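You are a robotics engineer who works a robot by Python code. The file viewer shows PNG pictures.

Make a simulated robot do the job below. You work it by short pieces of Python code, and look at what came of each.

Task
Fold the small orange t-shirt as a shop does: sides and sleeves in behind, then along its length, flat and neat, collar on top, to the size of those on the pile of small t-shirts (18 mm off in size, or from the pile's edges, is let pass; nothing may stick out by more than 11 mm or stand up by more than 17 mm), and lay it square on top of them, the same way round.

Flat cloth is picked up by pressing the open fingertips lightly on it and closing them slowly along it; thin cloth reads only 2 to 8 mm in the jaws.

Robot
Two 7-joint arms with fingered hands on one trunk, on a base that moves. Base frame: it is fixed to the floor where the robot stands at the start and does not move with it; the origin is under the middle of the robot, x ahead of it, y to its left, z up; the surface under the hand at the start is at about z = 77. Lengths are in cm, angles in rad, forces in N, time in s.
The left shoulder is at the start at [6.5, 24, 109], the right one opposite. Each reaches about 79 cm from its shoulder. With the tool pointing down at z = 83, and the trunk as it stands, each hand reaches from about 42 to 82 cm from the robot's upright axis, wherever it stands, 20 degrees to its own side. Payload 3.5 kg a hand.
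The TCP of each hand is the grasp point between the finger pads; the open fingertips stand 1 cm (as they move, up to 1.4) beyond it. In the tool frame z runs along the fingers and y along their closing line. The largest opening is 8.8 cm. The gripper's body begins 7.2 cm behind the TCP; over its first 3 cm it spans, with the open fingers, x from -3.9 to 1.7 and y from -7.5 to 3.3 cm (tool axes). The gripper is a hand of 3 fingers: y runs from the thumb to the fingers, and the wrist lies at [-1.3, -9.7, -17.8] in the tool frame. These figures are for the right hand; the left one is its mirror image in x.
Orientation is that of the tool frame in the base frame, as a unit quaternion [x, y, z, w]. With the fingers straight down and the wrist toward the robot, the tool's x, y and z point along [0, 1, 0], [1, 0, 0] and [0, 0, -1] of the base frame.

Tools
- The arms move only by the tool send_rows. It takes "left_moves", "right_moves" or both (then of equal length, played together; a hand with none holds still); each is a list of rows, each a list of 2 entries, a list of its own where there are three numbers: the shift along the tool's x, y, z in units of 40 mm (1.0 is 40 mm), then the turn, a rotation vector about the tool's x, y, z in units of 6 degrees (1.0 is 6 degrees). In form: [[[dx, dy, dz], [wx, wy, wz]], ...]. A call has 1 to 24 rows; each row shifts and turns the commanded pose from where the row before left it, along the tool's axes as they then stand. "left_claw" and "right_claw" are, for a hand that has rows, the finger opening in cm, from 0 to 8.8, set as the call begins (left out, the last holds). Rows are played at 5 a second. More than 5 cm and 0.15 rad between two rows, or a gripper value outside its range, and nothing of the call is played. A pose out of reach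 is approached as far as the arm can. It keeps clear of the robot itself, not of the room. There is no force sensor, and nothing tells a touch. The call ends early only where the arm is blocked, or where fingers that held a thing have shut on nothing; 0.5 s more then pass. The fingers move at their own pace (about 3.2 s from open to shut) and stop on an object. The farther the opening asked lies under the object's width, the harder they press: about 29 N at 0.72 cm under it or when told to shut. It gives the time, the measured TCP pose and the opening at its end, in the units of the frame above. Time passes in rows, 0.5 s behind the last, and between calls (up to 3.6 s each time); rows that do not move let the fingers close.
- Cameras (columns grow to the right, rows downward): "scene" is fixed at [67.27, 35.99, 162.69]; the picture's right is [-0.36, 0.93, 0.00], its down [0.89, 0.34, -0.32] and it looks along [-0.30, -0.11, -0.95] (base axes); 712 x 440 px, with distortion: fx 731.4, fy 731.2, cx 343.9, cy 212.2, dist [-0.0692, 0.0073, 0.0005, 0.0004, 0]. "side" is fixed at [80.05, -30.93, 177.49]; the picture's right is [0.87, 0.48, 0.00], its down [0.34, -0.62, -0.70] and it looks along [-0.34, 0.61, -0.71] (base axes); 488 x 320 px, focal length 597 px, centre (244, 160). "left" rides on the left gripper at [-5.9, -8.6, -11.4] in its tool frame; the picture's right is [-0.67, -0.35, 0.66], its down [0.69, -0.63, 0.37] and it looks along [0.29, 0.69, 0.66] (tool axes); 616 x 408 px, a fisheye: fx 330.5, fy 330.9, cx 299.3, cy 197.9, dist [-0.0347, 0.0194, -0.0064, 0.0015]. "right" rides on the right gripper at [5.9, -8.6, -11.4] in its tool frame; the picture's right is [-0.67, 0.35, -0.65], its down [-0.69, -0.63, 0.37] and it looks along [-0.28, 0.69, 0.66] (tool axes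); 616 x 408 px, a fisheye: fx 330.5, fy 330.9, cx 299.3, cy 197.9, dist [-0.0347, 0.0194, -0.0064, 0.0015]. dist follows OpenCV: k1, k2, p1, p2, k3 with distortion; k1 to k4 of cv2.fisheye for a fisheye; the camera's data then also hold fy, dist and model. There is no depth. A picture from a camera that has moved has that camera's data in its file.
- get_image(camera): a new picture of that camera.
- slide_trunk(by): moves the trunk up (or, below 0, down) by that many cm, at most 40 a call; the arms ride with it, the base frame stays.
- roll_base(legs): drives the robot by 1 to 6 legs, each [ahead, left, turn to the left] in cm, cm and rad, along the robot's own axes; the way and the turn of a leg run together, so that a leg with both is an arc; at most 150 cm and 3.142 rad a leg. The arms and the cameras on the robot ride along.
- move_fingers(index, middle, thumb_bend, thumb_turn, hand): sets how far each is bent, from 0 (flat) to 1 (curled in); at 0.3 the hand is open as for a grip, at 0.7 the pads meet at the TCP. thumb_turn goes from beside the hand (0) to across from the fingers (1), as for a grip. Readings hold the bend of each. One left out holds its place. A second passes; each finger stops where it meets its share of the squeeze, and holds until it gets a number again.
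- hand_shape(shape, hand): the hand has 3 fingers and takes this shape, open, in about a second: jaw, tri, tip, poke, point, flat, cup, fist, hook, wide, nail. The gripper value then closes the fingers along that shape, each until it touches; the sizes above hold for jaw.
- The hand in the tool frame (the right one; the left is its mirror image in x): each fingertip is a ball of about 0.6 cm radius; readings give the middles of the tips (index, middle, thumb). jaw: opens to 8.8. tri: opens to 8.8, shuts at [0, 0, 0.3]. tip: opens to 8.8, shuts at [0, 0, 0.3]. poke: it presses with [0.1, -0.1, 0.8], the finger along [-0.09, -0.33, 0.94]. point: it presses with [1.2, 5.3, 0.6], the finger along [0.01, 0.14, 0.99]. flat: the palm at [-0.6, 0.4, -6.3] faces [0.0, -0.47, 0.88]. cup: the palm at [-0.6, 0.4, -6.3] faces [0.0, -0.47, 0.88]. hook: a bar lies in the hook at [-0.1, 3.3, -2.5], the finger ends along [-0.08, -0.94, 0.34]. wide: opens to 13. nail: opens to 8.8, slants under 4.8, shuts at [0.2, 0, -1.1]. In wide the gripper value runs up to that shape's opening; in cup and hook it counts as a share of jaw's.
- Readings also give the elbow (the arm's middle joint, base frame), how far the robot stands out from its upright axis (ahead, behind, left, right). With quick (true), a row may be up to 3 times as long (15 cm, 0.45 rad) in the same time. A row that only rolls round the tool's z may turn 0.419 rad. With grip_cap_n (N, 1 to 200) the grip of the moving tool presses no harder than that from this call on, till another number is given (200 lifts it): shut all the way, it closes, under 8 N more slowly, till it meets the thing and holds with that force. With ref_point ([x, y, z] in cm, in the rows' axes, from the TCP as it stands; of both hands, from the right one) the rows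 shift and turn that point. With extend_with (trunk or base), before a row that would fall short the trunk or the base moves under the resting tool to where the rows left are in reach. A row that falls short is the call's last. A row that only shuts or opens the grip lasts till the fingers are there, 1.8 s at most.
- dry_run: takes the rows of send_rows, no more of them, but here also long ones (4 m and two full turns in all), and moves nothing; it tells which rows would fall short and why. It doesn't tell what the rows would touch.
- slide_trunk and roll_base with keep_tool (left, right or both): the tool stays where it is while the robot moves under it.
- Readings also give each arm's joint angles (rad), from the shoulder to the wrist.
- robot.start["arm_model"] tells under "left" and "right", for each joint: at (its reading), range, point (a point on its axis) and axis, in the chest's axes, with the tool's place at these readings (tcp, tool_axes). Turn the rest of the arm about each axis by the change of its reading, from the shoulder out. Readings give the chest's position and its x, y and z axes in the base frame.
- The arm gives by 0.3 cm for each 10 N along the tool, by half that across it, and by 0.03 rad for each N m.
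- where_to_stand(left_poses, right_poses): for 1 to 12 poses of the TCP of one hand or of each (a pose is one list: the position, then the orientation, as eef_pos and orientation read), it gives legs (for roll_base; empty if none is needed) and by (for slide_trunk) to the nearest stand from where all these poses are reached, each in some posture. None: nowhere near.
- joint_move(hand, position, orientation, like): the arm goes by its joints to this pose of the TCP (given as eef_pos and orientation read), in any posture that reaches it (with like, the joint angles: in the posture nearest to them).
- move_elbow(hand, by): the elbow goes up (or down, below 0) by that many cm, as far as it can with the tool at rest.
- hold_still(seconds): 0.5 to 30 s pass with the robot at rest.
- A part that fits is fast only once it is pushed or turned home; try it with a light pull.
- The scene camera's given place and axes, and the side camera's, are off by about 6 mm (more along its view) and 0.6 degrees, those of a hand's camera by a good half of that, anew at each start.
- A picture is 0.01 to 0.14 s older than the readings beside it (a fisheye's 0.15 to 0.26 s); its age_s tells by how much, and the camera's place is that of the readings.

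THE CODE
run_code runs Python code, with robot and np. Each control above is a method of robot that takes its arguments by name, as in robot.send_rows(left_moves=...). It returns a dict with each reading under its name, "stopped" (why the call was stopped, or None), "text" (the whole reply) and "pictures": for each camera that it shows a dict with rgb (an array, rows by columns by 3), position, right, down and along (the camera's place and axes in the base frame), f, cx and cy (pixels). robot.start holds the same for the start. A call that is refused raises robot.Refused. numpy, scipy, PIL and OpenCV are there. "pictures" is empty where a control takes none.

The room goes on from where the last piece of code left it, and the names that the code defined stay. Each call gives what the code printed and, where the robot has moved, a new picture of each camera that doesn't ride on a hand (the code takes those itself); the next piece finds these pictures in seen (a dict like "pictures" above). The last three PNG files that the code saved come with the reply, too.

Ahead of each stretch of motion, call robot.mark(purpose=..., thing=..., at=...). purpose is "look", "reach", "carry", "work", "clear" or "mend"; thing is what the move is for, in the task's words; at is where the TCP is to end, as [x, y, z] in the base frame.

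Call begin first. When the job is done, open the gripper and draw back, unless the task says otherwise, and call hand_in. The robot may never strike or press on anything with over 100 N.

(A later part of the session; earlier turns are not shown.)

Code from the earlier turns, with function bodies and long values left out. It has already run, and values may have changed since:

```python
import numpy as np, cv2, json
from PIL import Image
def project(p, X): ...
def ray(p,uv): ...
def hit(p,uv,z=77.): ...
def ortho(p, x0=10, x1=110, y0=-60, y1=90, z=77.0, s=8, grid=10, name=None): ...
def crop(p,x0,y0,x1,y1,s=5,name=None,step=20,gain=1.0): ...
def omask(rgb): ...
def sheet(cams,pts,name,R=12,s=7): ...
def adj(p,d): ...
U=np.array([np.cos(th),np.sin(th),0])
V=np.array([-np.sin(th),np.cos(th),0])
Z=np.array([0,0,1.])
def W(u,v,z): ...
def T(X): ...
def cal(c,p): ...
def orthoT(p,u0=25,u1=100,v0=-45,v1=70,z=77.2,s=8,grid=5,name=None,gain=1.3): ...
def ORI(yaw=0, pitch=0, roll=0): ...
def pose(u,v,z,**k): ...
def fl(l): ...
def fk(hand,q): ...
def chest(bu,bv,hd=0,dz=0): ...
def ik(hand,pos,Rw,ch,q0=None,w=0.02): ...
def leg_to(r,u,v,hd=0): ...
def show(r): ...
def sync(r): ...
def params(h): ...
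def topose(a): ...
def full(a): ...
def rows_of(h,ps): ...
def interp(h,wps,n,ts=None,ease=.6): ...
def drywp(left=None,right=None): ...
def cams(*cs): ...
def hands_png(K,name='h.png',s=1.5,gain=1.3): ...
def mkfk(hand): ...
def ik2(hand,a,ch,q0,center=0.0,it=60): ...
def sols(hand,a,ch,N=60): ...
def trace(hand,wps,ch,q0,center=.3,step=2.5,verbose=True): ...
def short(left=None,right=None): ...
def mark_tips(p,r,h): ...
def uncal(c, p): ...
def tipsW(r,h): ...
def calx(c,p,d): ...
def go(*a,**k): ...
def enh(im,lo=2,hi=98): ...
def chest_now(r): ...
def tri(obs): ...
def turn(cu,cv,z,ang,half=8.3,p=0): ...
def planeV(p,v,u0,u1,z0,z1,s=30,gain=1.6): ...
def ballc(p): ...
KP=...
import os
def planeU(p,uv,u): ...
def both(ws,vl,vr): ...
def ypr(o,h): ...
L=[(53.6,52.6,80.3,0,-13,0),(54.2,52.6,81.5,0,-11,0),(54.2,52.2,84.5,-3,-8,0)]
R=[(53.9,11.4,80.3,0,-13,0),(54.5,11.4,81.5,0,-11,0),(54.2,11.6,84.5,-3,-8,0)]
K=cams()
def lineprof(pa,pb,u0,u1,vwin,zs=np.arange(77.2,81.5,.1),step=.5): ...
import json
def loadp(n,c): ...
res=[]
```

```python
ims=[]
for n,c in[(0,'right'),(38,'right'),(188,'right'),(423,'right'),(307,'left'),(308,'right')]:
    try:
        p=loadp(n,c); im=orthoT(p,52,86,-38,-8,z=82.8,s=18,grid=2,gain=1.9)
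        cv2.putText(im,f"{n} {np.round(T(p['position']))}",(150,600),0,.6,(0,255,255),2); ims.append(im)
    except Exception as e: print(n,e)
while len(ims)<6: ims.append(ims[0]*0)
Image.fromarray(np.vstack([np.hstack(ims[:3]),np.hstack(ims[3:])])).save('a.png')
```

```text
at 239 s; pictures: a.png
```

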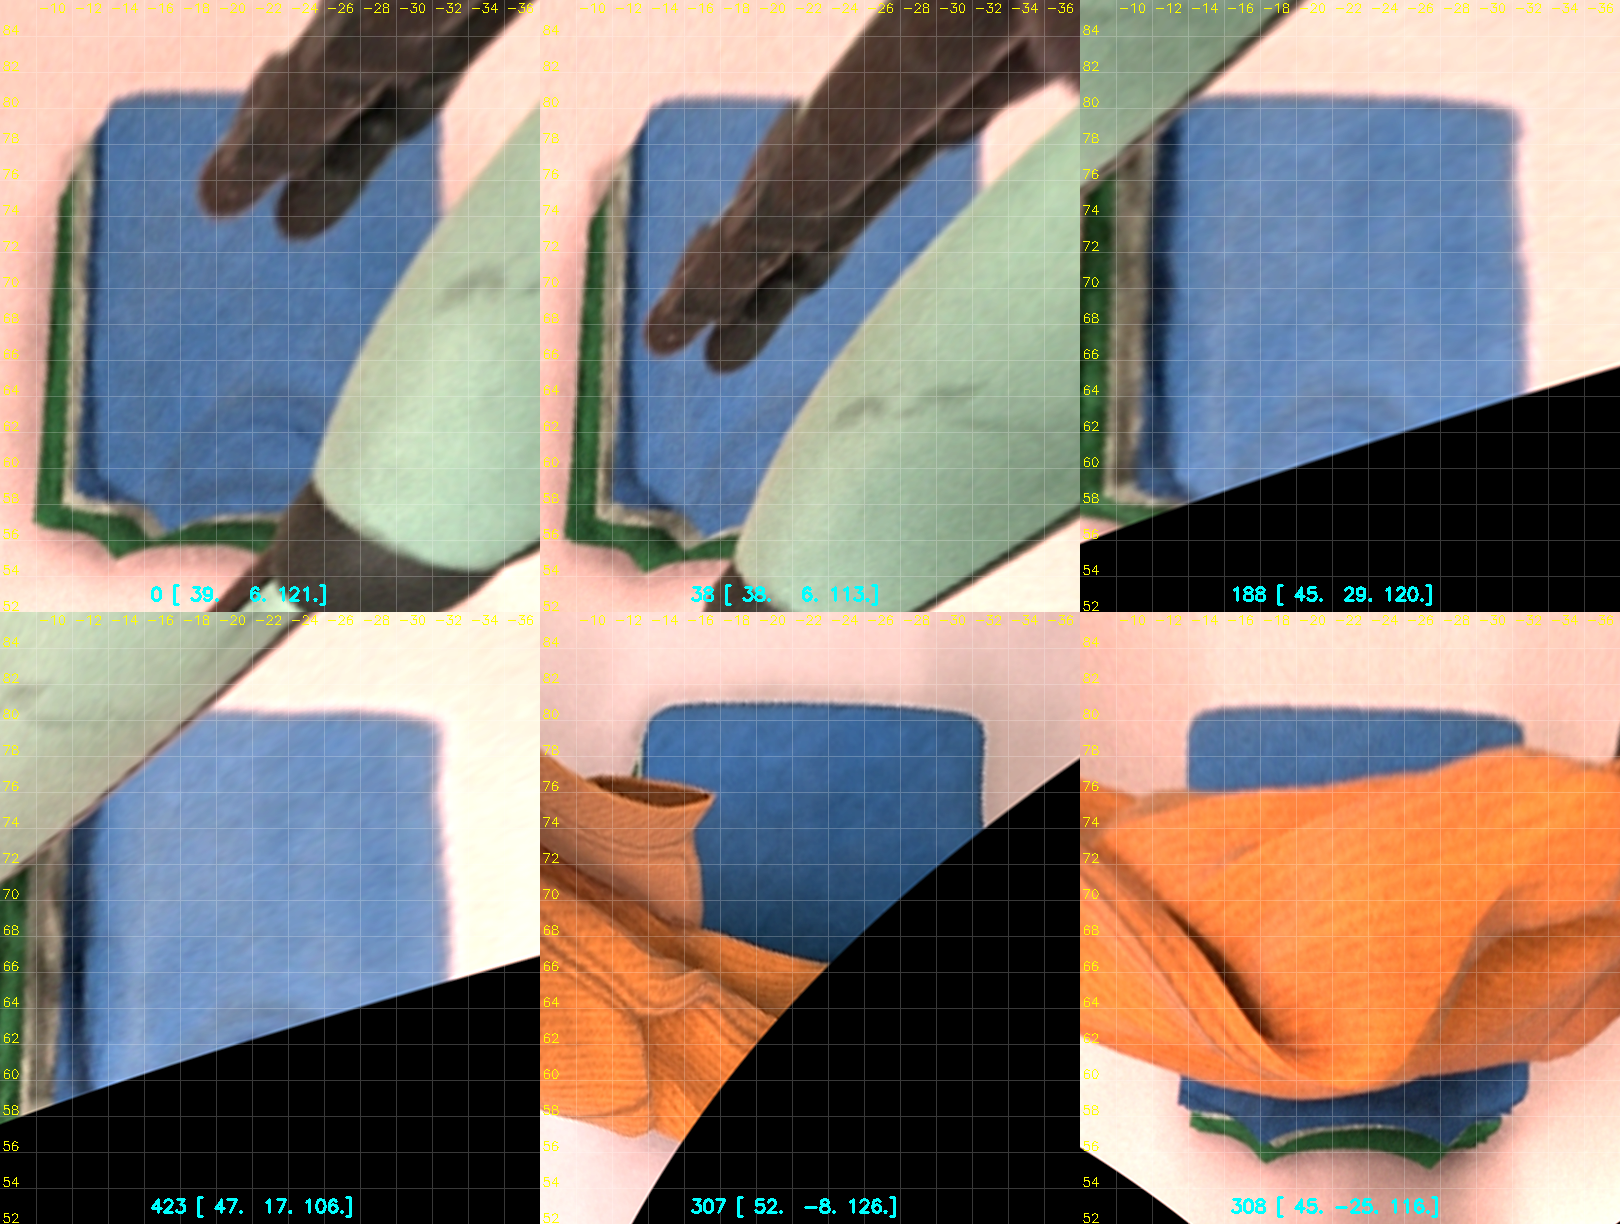

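```python
print(np.round(T(hit(K['scene'],np.array([[400,181],[450,188],[480,193],[522,201],[587,279]]),77.6)),1))
print('ball',tri([(K['scene'],ballc(K['scene'])),(K['side'],(241.7,159.5))]))
print('tip B',tri([(K['scene'],(669,206)),(K['side'],(234,122.5))]))
uc=43.8; vc=32.65; hs=4.25
def cf(z,v=vc,p=3,ro=19,yo=5,h=hs,u=uc): return (u+h,v,z,-90+yo*-1,p,-ro),(u-h,v,z,-90+yo,p,ro)
for yo in (5,):
    l,rr=cf(82,yo=yo)
    for nm,w,sg in(('L',l,-1),('R',rr,1)):
        p_,R_=topose(full(w)); print(nm,'cam',np.round(T(p_+R_@np.array([sg*6.3,-9.6,-12.4])),1),'wrist',np.round(T(p_+R_@np.array([-sg*1.3,-9.7,-17.8])),1))
Lw=[(54,44,87,-35,-3,-8),(50,35,85.5,-80,2,-17),cf(82)[0],cf(78.3)[0]]
Rw=[(47,18,87,-30,-3,8),(40.5,29,85.5,-72,2,17),cf(82)[1],cf(78.3)[1]]
print(robot.dry_run(left_moves=rows_of('left',Lw),right_moves=rows_of('right',Rw))['text'][:1200])
```

```text
[[40.2 21.3 77.6]
 [40.3 27.6 77.6]
 [40.4 31.4 77.6]
 [40.8 36.7 77.6]
 [49.7 45.2 77.6]]
ball (array([44.15, 44.22, 78.45]), [0.2, 0.0])
tip B (array([39.51, 54.48, 79.73]), [1.8, 0.9])
L cam [47.  43.1 95.3] wrist [56.  42.5 97.9]
R cam [40.6 43.1 95.3] wrist [31.6 42.5 97.9]
every row is in reach
left fingertips at the last pose, as now bent (base frame): [[39.1, 39.8, 78.4], [40.5, 40.0, 77.9], [38.7, 46.0, 78.0]]
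right fingertips at the last pose, as now bent (base frame): [[32.4, 38.2, 78.3], [31.1, 37.7, 77.9], [29.9, 44.0, 77.8]]
at 239 s; pictures: scene, side
```

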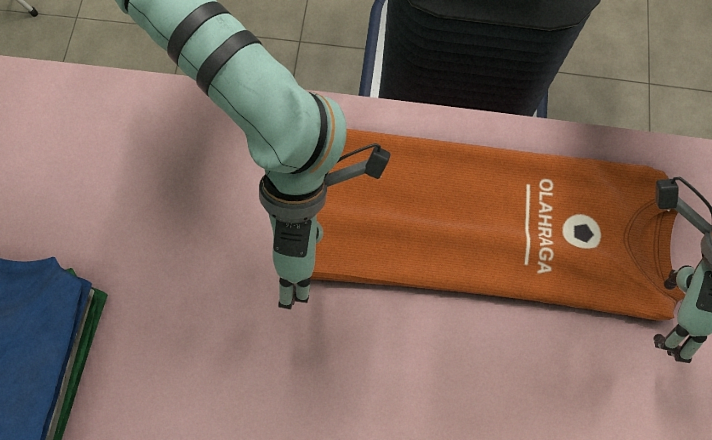

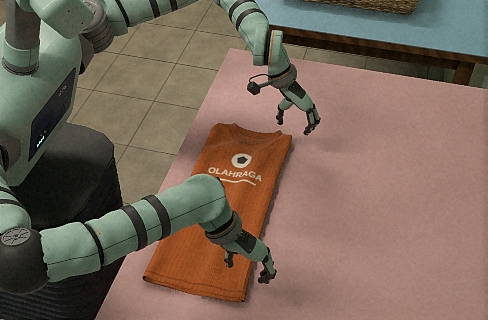

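```python
uc=43.6; hs=4.5
def cf(z,v=vc,p=3,ro=17,yo=5,h=None,u=None):
    h=hs if h is None else h; u=uc if u is None else u
    return (u+h,v,z,-90-yo,p,-ro),(u-h,v,z,-90+yo,p,ro)
def clear(Lw,Rw,n,ts=None):
    pl,t_=interp('left',Lw,n,ts,.6); pr,_=interp('right',Rw,n,t_,.6); out=[]
    for a,b in zip(pl,pr):
        P=[]
        for w,sg in((a,-1),(b,1)):
            p_,R_=topose(full(w)); P.append([p_+R_@np.array(x)*1 for x in([sg*6.3,-9.6,-12.4],[sg*3.5,-8.5,-14.5],[-sg*1.3,-9.7,-17.8],[-sg*1.1,-2,-8],[0,0,0])])
        D=np.linalg.norm(np.array(P[0])[:,None]-np.array(P[1])[None],axis=2)-np.array([1.9,1,5,3.2,1.5])[:,None]-np.array([1.9,1,5,3.2,1.5])[None]
        out.append(round(float(D.min()),1))
    return out
Lw=[(53.5,44,86.5,-40,-3,-9),(50.3,35,85,-85,2,-16),cf(81.5)[0]]
Rw=[(47,18,86.5,-33,-3,9),(39.8,29,85,-74,2,16),cf(81.5)[1]]
print(clear(Lw,Rw,20))
pl,t_=interp('left',Lw,20,None,.6); pr,_=interp('right',Rw,20,t_,.6)
print(short(pl,pr))
```

```text
[23.8, 23.1, 22.4, 21.5, 20.5, 19.4, 18.2, 16.8, 15.4, 13.9, 12.3, 10.7, 9.2, 7.8, 6.4, 5.3, 4.2, 3.3, 2.6, 2.2]
Traceback (most recent call last):
  File "code119", line 19, in <module>
    print(short(pl,pr))
          ~~~~~^^^^^^^
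  File "code15", line 4, in short
    if left: mv['left_moves']=rows_of('left',left)
       ^^^^
ValueError: The truth value of an array with more than one element is ambiguous. Use a.any() or a.all()
at 239 s; pictures: none, as the robot has not moved
```

```python
s=short(list(pl),list(pr)); print(s)
if s.startswith('every'):
    robot.mark(purpose='reach',thing='small orange t-shirt',at=[float(x) for x in W(uc+hs,vc,78.2)])
    go(Lw,Rw,n=20,hold=1)
    K=cams(); hands_png(K)
    orthoT(K['scene'],28,64,2,62,z=78.1,s=22,grid=2,name='a.png',gain=1.6)
```

```text
every row is in reach
t 244.3 stopped None
left [48.23 32.71 81.59] ypr [-94.9   3.3 -16.9] open 4.84 bend [0.47, 0.47, 0.5, 1.0] 
    tips [[47.43, 29.65, 81.61], [48.87, 29.55, 81.2], [48.44, 35.84, 81.2]] 
    q [1.642, 0.627, -1.031, 1.127, 2.55, -1.658, -0.3] elb [33.1 61.3 96.2]
right [39.08 32.67 81.44] ypr [-84.9   3.1  16.9] open 4.98 bend [0.47, 0.47, 0.47, 1.0] 
    tips [[39.92, 29.65, 81.55], [38.57, 29.55, 81.06], [38.84, 35.88, 80.98]] 
    q [2.229, 0.319, -1.716, 1.67, -2.374, 2.351, -0.71] elb [ 32.2  16.2 109.4]
base [-9.7 31.7] 0.2 chest z 100.46
  err left [0.13 0.06 0.09]
  err right [-0.02  0.02 -0.06]
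at 244 s; pictures: scene, side, h.png, a.png
```

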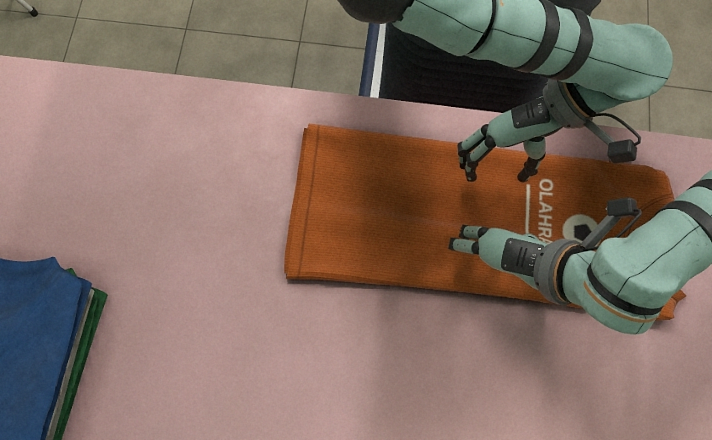

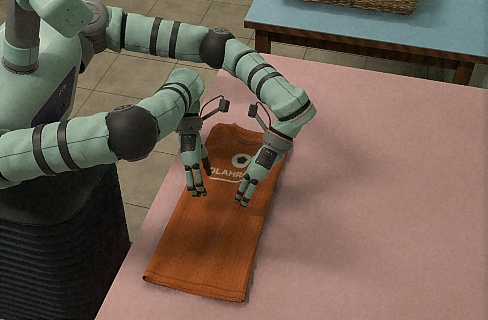

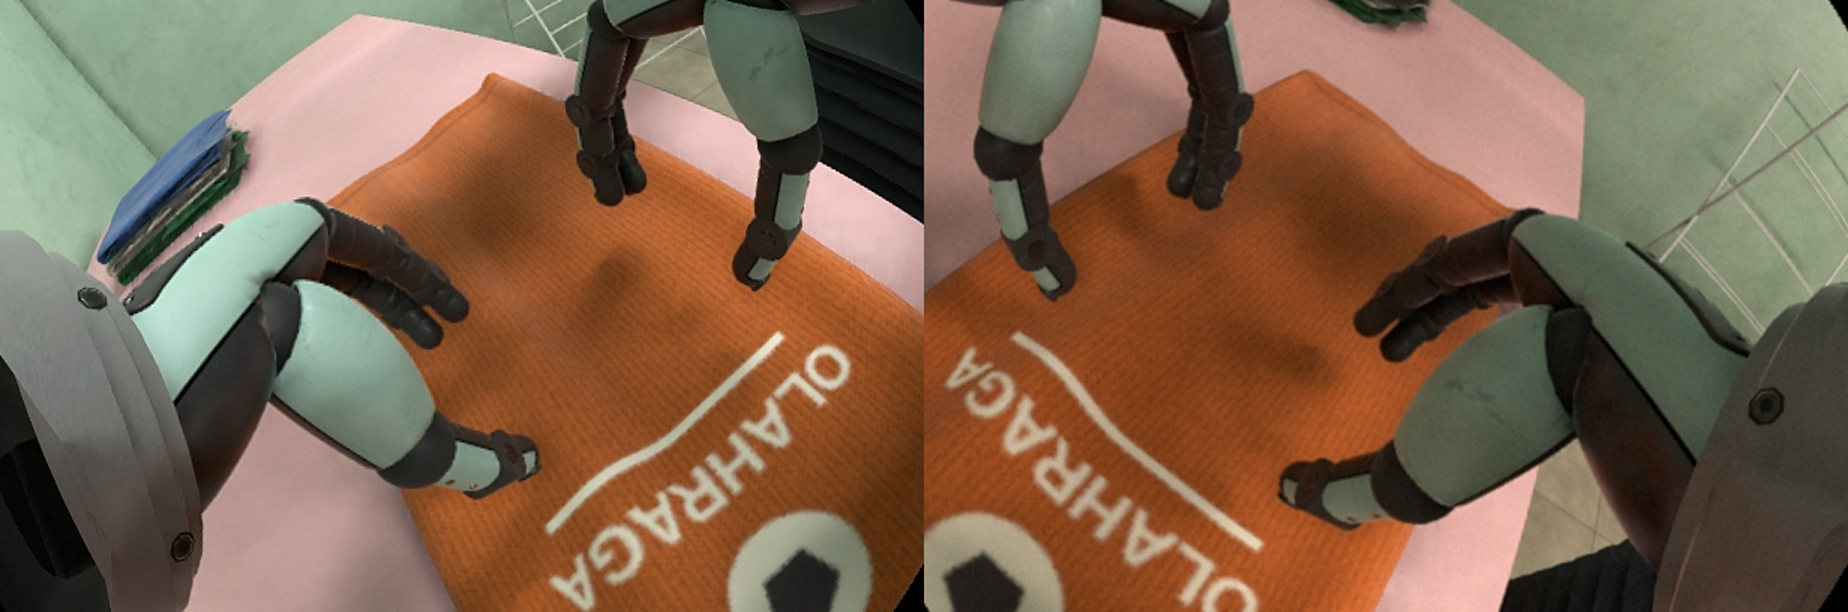

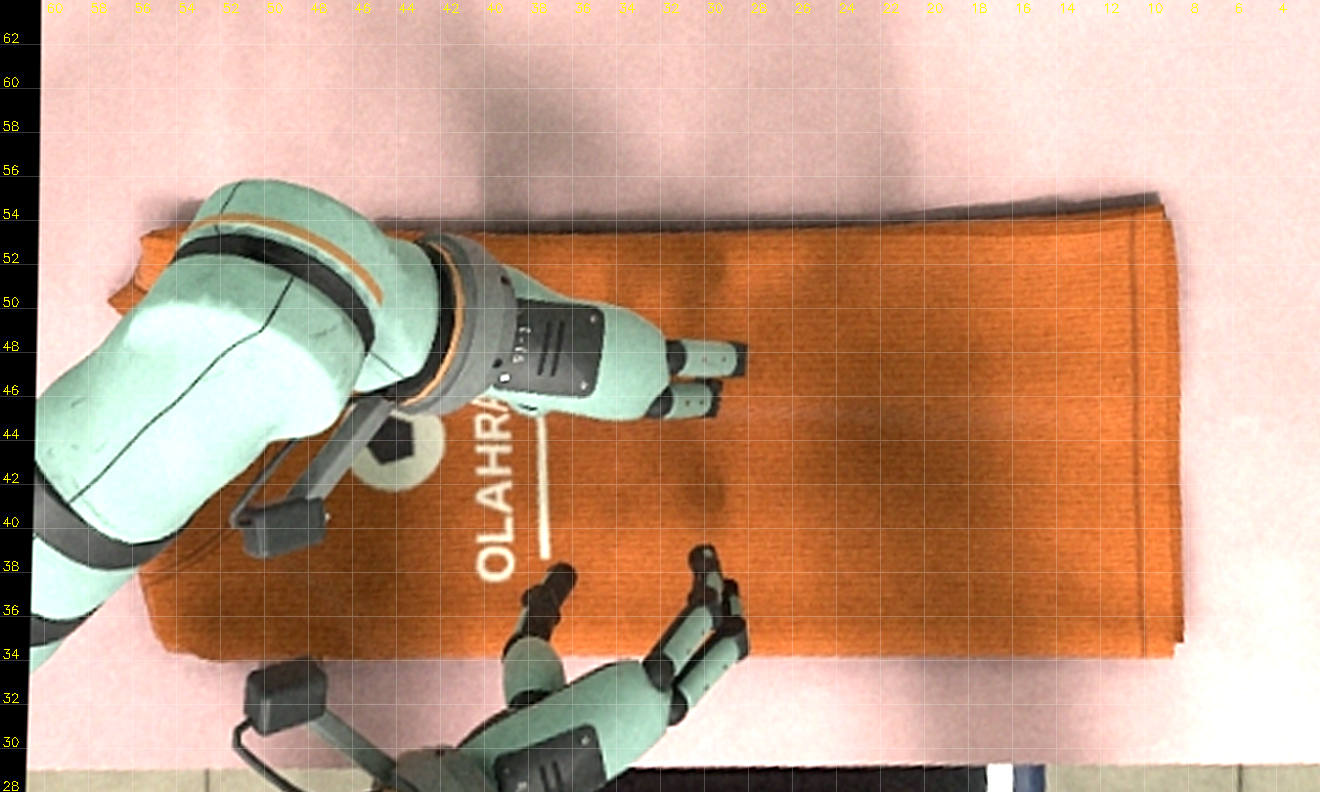

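```python
l,rr=cf(78.15,v=32.68)
go([l],[rr],n=5,hold=1)
K=cams(); hands_png(K)
```

```text
t 245.9 stopped None
left [48.16 32.68 78.51] ypr [-94.9   3.3 -16.9] open 5.06 bend [0.47, 0.47, 0.46, 0.99] 
    tips [[47.36, 29.61, 78.53], [48.62, 29.57, 78.17], [48.44, 35.83, 78.01]] 
    q [1.59, 0.599, -1.03, 1.1, 2.501, -1.628, -0.354] elb [32.8 60.9 94.4]
right [39.01 32.66 78.39] ypr [-85.    2.9  17. ] open 4.98 bend [0.47, 0.47, 0.47, 0.99] 
    tips [[39.85, 29.63, 78.49], [38.5, 29.53, 77.99], [38.85, 35.84, 78.05]] 
    q [2.162, 0.29, -1.74, 1.651, -2.4, 2.307, -0.66] elb [ 32.7  16.6 107.1]
base [-9.7 31.7] 0.2 chest z 100.5
  err left [0.06 0.   0.36]
  err right [-0.09 -0.02  0.24]
at 246 s; pictures: scene, side, h.png
```

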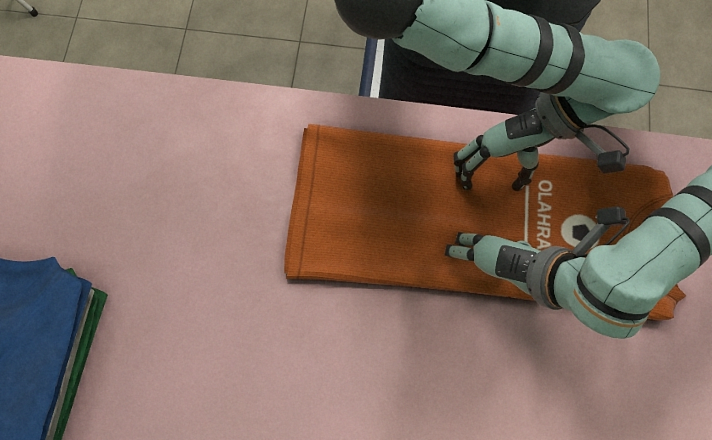

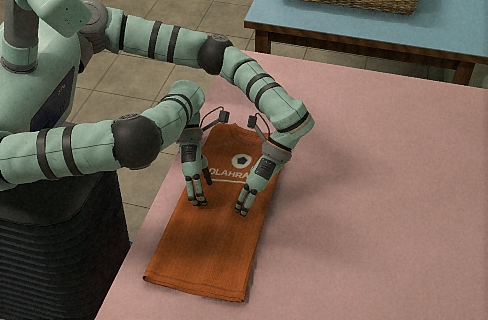

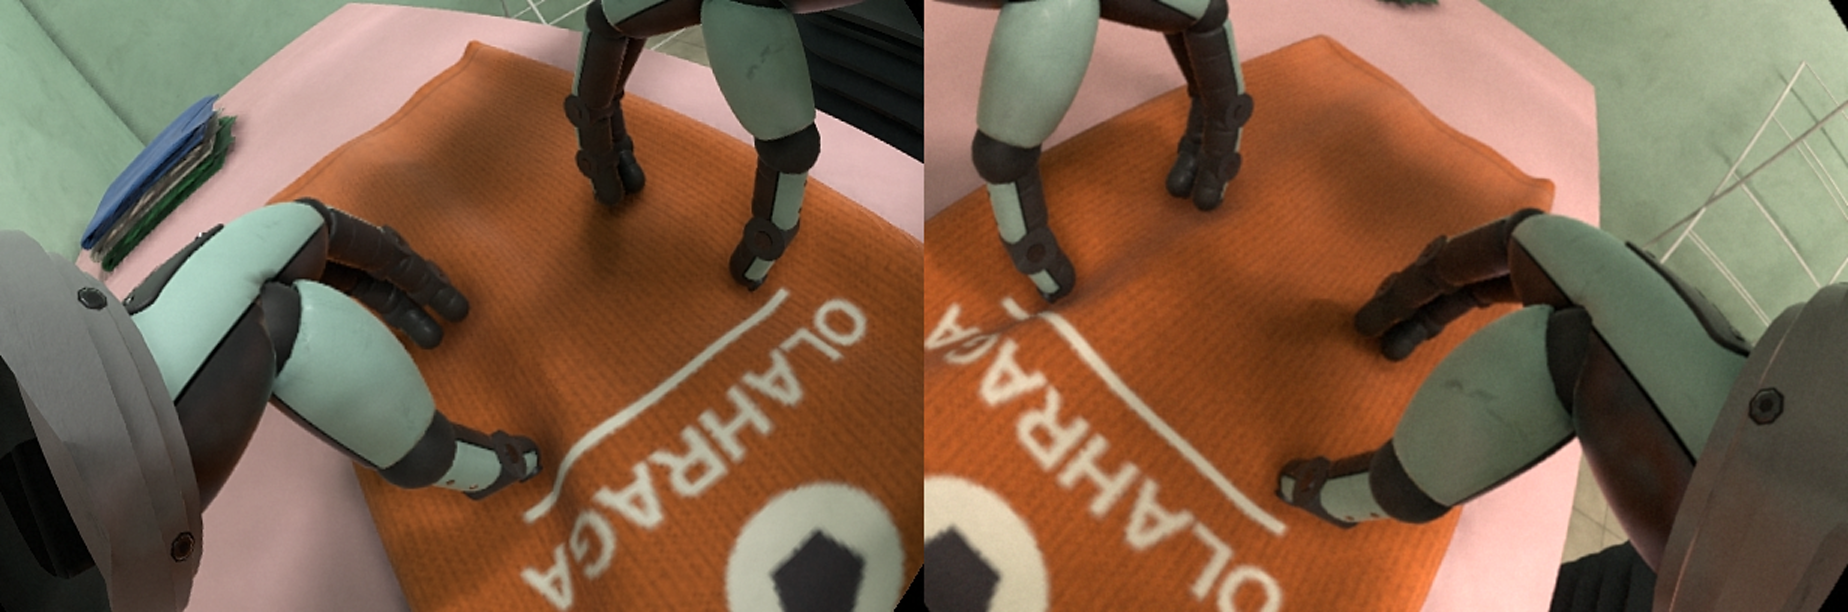

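```python
robot.mark(purpose='work',thing='small orange t-shirt',at=[float(x) for x in W(48.5,36,90)])
l,rr=cf(78.15,v=35.0,h=4.72)
go([l],[rr],n=9,ease=0,hold=4,left_claw=0,right_claw=0)
K=cams(); hands_png(K)
crop(K['side'],130,110,310,315,s=5,name='b.png',gain=1.7)
```

```text
t 249.0 stopped None
left [48.4  34.98 78.46] ypr [-94.9   3.1 -16.9] open 0.36 bend [0.68, 0.7, 0.69, 1.0] 
    tips [[47.76, 34.62, 78.28], [49.25, 33.87, 78.28], [48.46, 35.79, 78.17]] 
    q [1.587, 0.656, -1.051, 1.122, 2.543, -1.637, -0.38] elb [32.6 62.5 94.8]
right [38.89 34.98 78.34] ypr [-85.    3.2  17.1] open 0.32 bend [0.68, 0.65, 0.7, 1.0] 
    tips [[39.58, 34.73, 78.2], [38.17, 33.54, 78.06], [38.91, 35.66, 78.05]] 
    q [2.182, 0.215, -1.74, 1.56, -2.381, 2.314, -0.682] elb [ 32.   18.9 106.8]
base [-9.7 31.7] 0.2 chest z 100.4
  err left [ 0.08 -0.02  0.31]
  err right [ 0.01 -0.02  0.19]
at 249 s; pictures: scene, side, h.png, b.png
```

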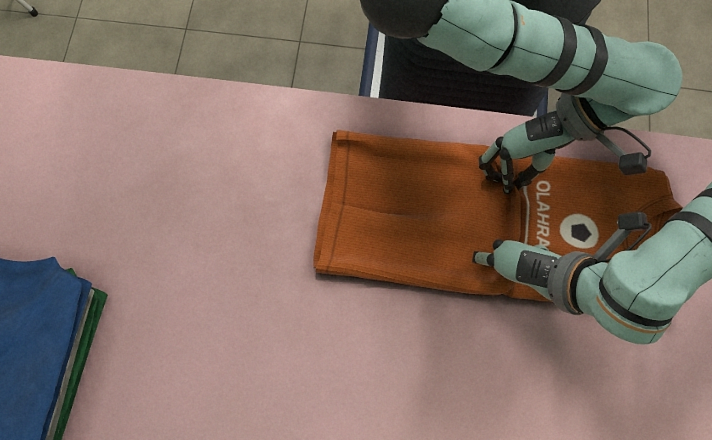

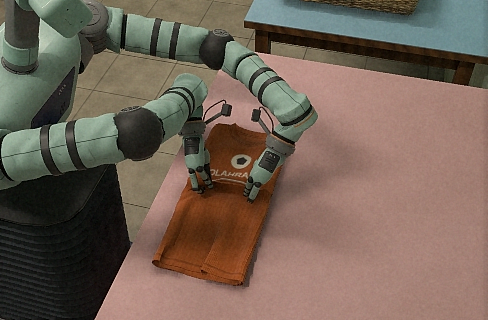

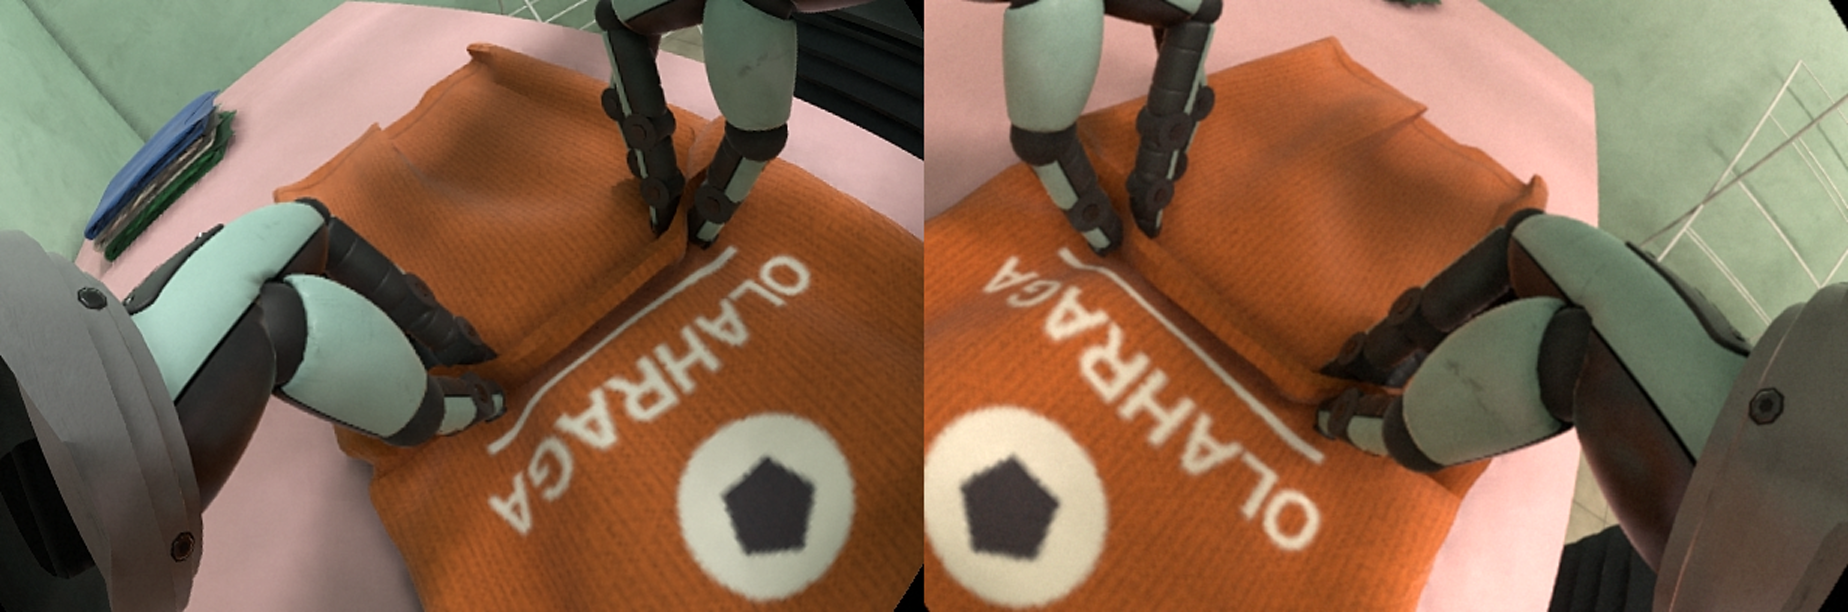

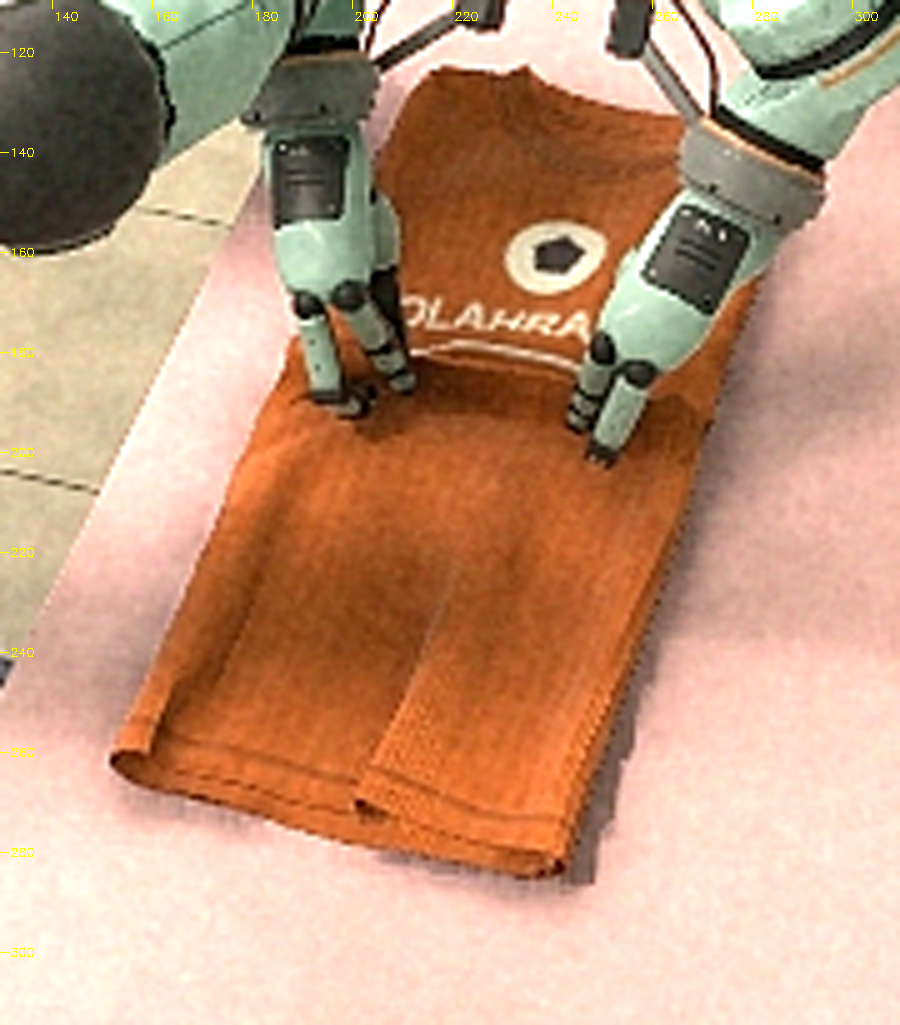

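```python
def turn2(cu,cv,z,ang,half=4.85,p=0,ro=17,yo=5):
    a=np.radians(ang); d=np.array([-np.sin(a),np.cos(a)])*half
    return (cu+d[0],cv+d[1],z,ang-yo,p,-ro),(cu-d[0],cv-d[1],z,ang+yo,p,ro)
def two(ws):
    o=[turn2(*w) if not isinstance(w[-1],dict) else turn2(*w[:-1],**w[-1]) for w in ws]; return [a for a,b in o],[b for a,b in o]
L,R=two([(43.65,35.2,82,-90,4.85,2),(43.9,35.4,90,-90,4.9,0)])
L2,R2=two([(45,34.5,97,-90,4.9,0),(46,34,104,-90,4.9,0)])
print(short(L+L2,R+R2))
go(L,R,n=12,hold=0)
K=cams(); hands_png(K)
crop(K['side'],130,60,330,315,s=4,name='b.png',gain=1.7)
crop(K['scene'],330,80,712,340,s=3,name='a.png',gain=1.6)
```

```text
every row is in reach
t 252.7 stopped None
left [48.84 35.48 90.05] ypr [-94.9   0.1 -17. ] open 0.12 bend [0.68, 0.7, 0.69, 1.0] 
    tips [[48.2, 35.06, 89.82], [49.64, 34.48, 89.82], [48.74, 36.22, 89.9]] 
    q [1.787, 0.696, -0.998, 1.105, 2.695, -1.874, -0.122] elb [ 33.4  61.9 101.1]
right [38.94 35.4  89.92] ypr [-84.9   0.3  17. ] open 0.08 bend [0.68, 0.67, 0.71, 1.0] 
    tips [[39.65, 35.07, 89.75], [38.23, 34.1, 89.55], [38.99, 36.0, 89.59]] 
    q [2.416, 0.344, -1.648, 1.592, -2.262, 2.414, -0.857] elb [ 29.8  17.  115. ]
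base [-9.7 31.7] 0.2 chest z 100.37
  err left [0.04 0.08 0.05]
  err right [-0.06 -0.   -0.08]
at 253 s; pictures: scene, side, h.png, b.png, a.png
```

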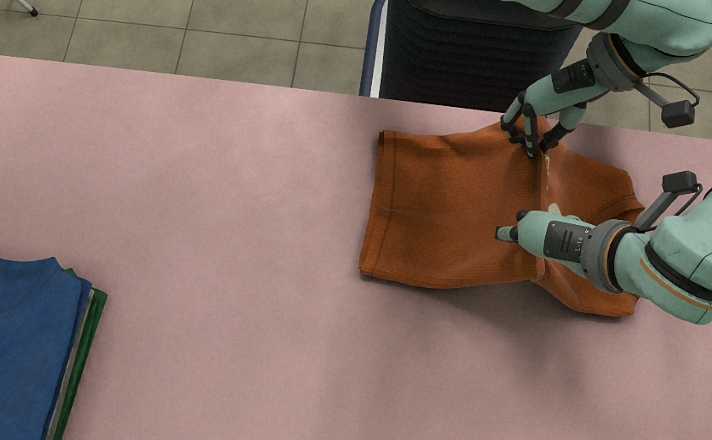

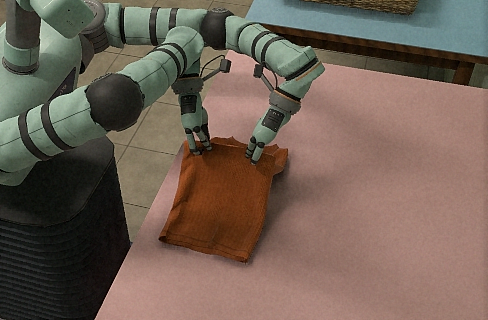

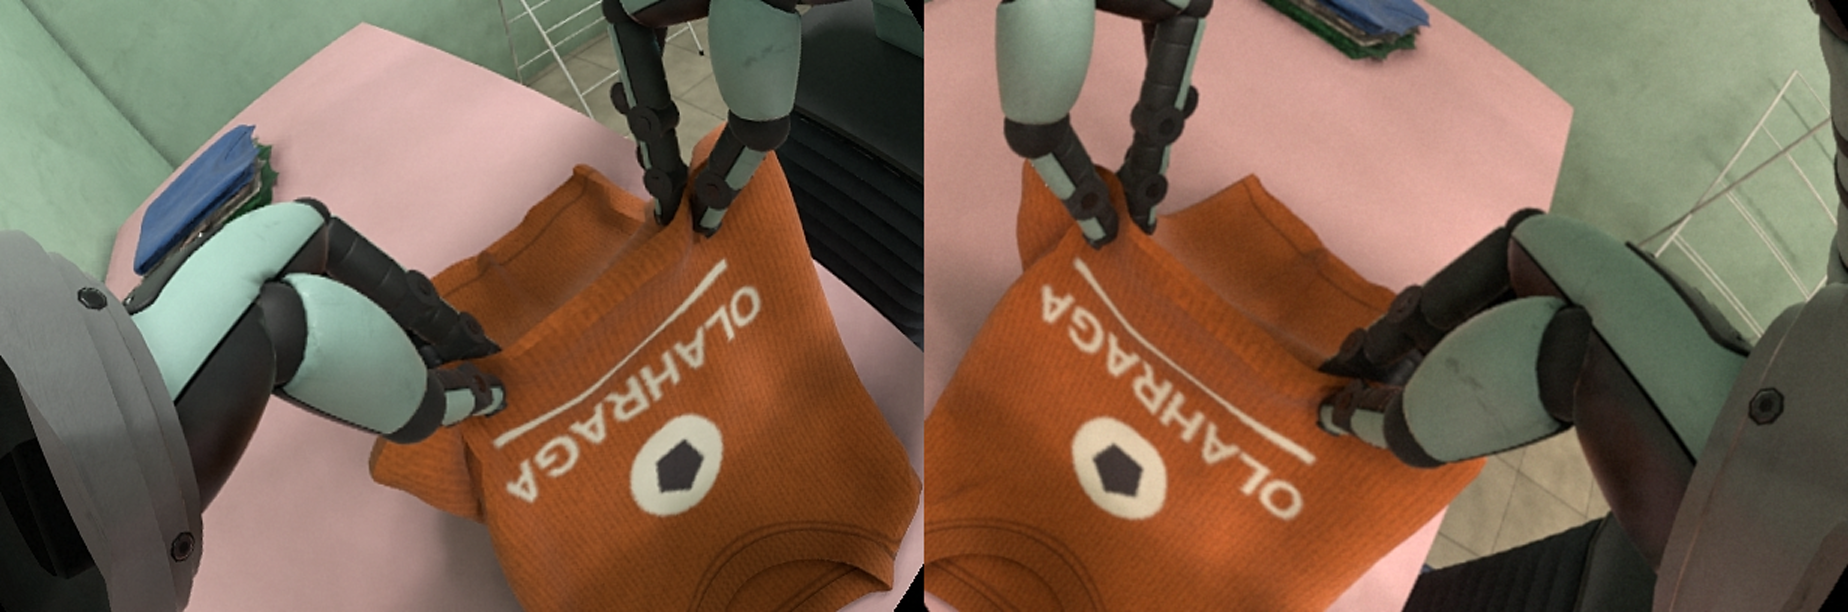

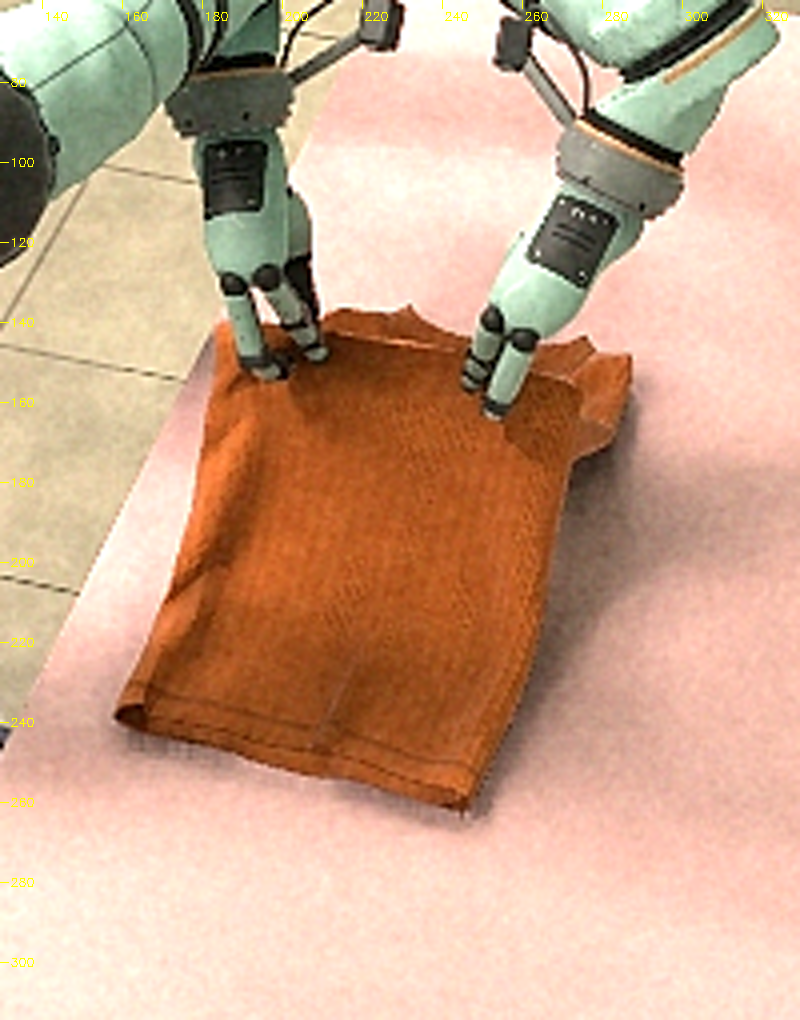

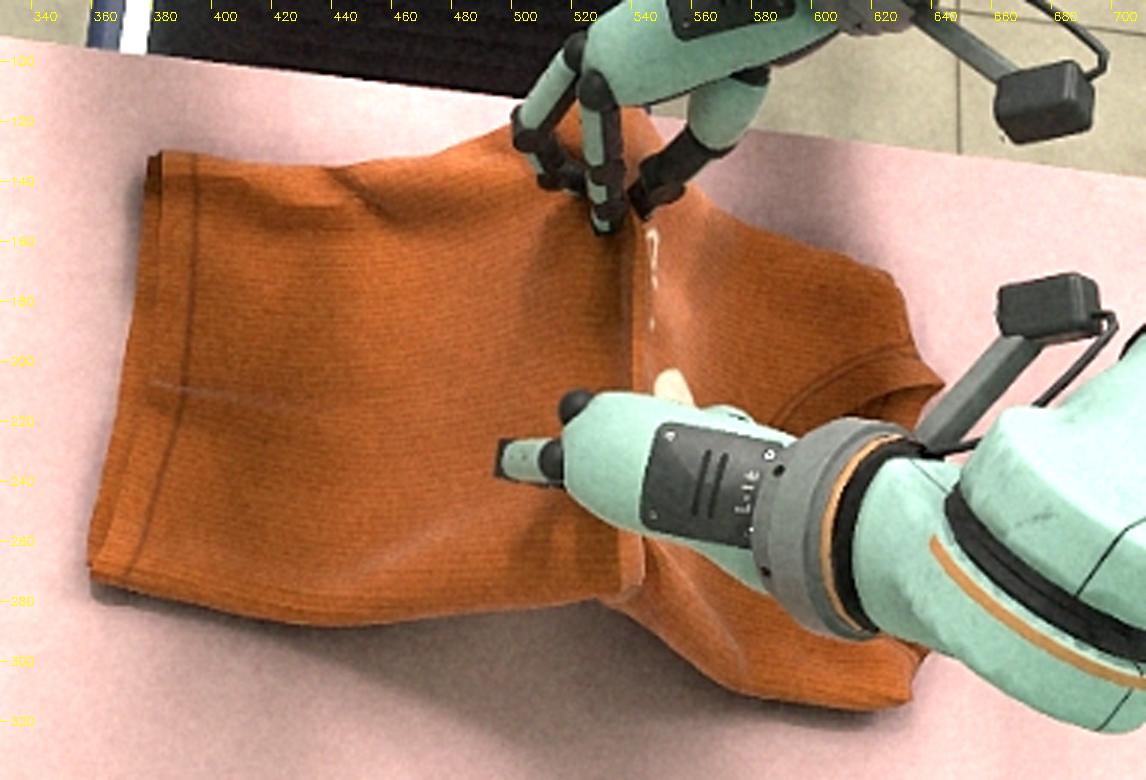

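```python
go(L2,R2,n=14,hold=2)
K=cams(); hands_png(K)
crop(K['side'],130,20,330,260,s=4,name='b.png',gain=1.9)
crop(K['scene'],400,60,712,340,s=3,name='a.png',gain=1.7)
```

```text
t 256.2 stopped None
left [ 51.1   34.   104.07] ypr [-95.    0.1 -17. ] open 0.12 bend [0.67, 0.7, 0.69, 1.0] 
    tips [[50.46, 33.58, 103.84], [51.9, 33.0, 103.84], [51.0, 34.74, 103.92]] 
    q [2.117, 0.422, -0.665, 0.445, 2.817, -2.512, 0.182] elb [ 32.8  51.7 109.6]
right [ 41.04  33.96 103.93] ypr [-85.1   0.4  16.9] open 0.08 bend [0.67, 0.67, 0.71, 1.0] 
    tips [[41.75, 33.63, 103.76], [40.32, 32.66, 103.56], [41.09, 34.56, 103.6]] 
    q [2.74, 0.431, -1.773, 1.382, -2.129, 2.501, -1.285] elb [ 23.9  16.  123.5]
base [-9.7 31.7] 0.2 chest z 100.35
  err left [0.2  0.   0.07]
  err right [-0.06 -0.04 -0.07]
at 257 s; pictures: scene, side, h.png, b.png, a.png
```

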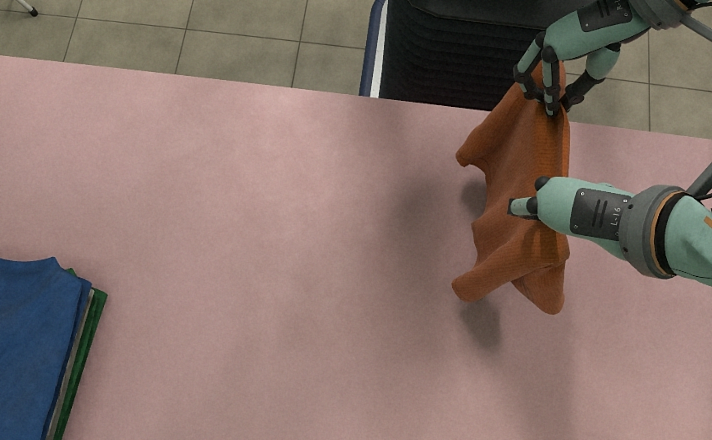

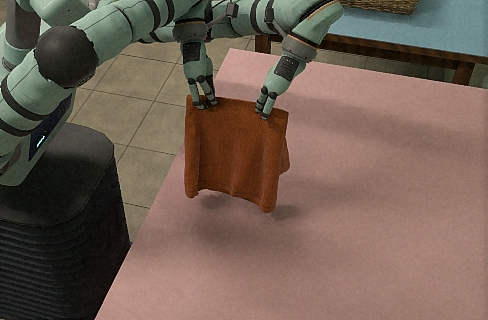

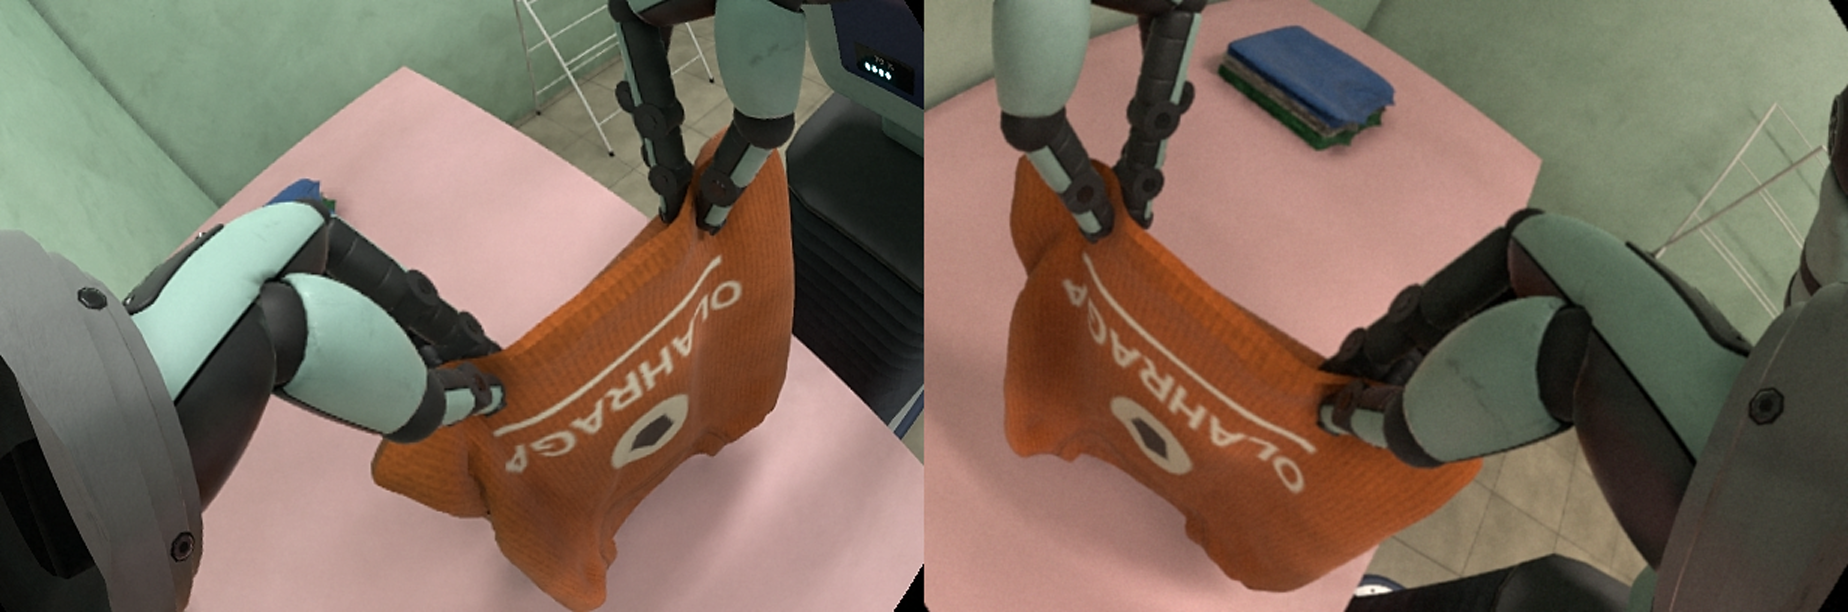

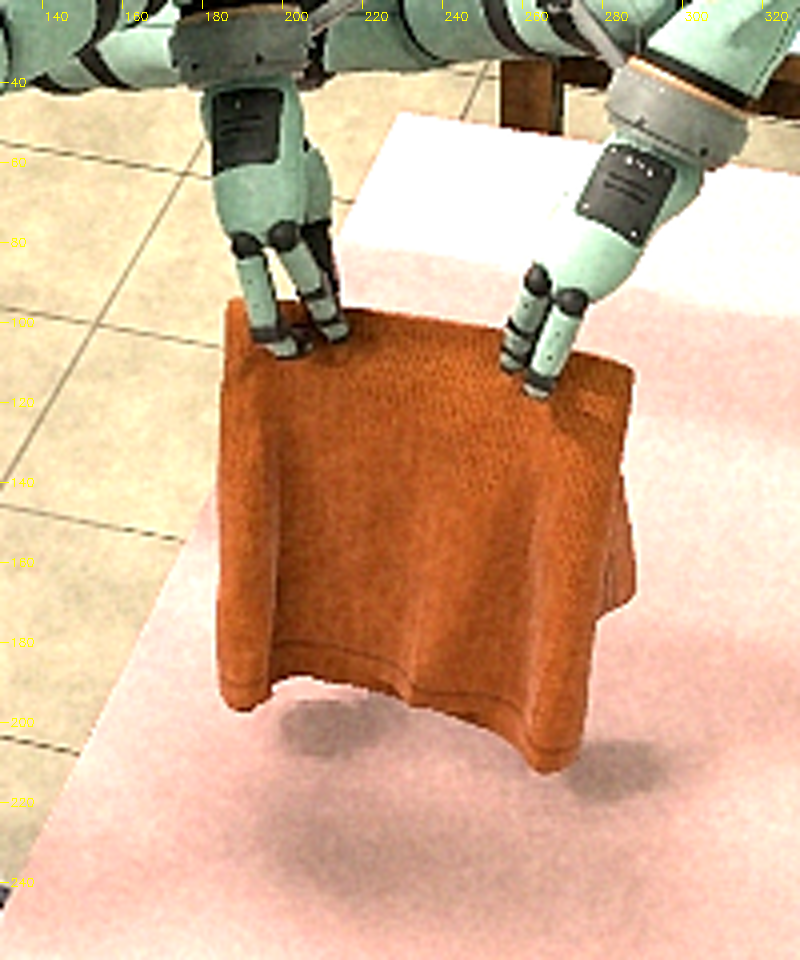

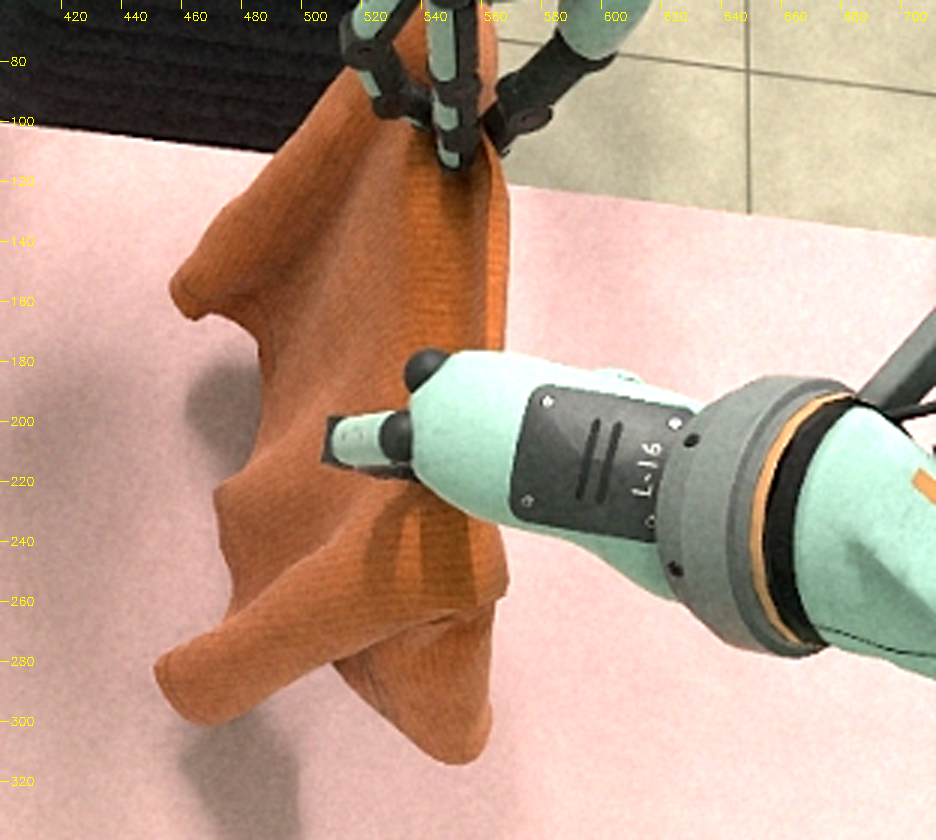

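```python
print('near wing',tri([(K['scene'],(459,160)),(K['side'],(189,197))]),'far wing',tri([(K['scene'],(456,292)),(K['side'],(267,212))]),'mid',tri([(K['scene'],(473,225)),(K['side'],(232,195))]))
ws=[(45,33.5,105,-75),(43.5,33,106,-60),(42.5,32.5,107,-45),(41.5,32,107.5,-30),(41,31.8,108,-15),(40.5,31.7,108,0)]
L,R=two([w+(4.9,0) for w in ws])
pl,t_=interp('left',L,24,np.linspace(0,1,7),.6); pr,_=interp('right',R,24,t_,.6)
s=short(list(pl),list(pr)); print(s)
print([round(float(np.linalg.norm(a[:3]-b[:3])),2) for a,b in zip(np.array(pl),np.array(pr))])
```

```text
near wing (array([37.38, 28.11, 80.83]), [2.9, 1.6]) far wing (array([53.96, 29.25, 80.15]), [1.0, 0.5]) mid (array([46.08, 30.3 , 81.92]), [1.3, 0.7])
every row is in reach
[9.8, 9.79, 9.79, 9.79, 9.79, 9.82, 9.84, 9.84, 9.79, 9.78, 9.8, 9.8, 9.77, 9.77, 9.8, 9.82, 9.82, 9.82, 9.79, 9.77, 9.77, 9.78, 9.79, 9.8]
at 257 s; pictures: scene, side
```

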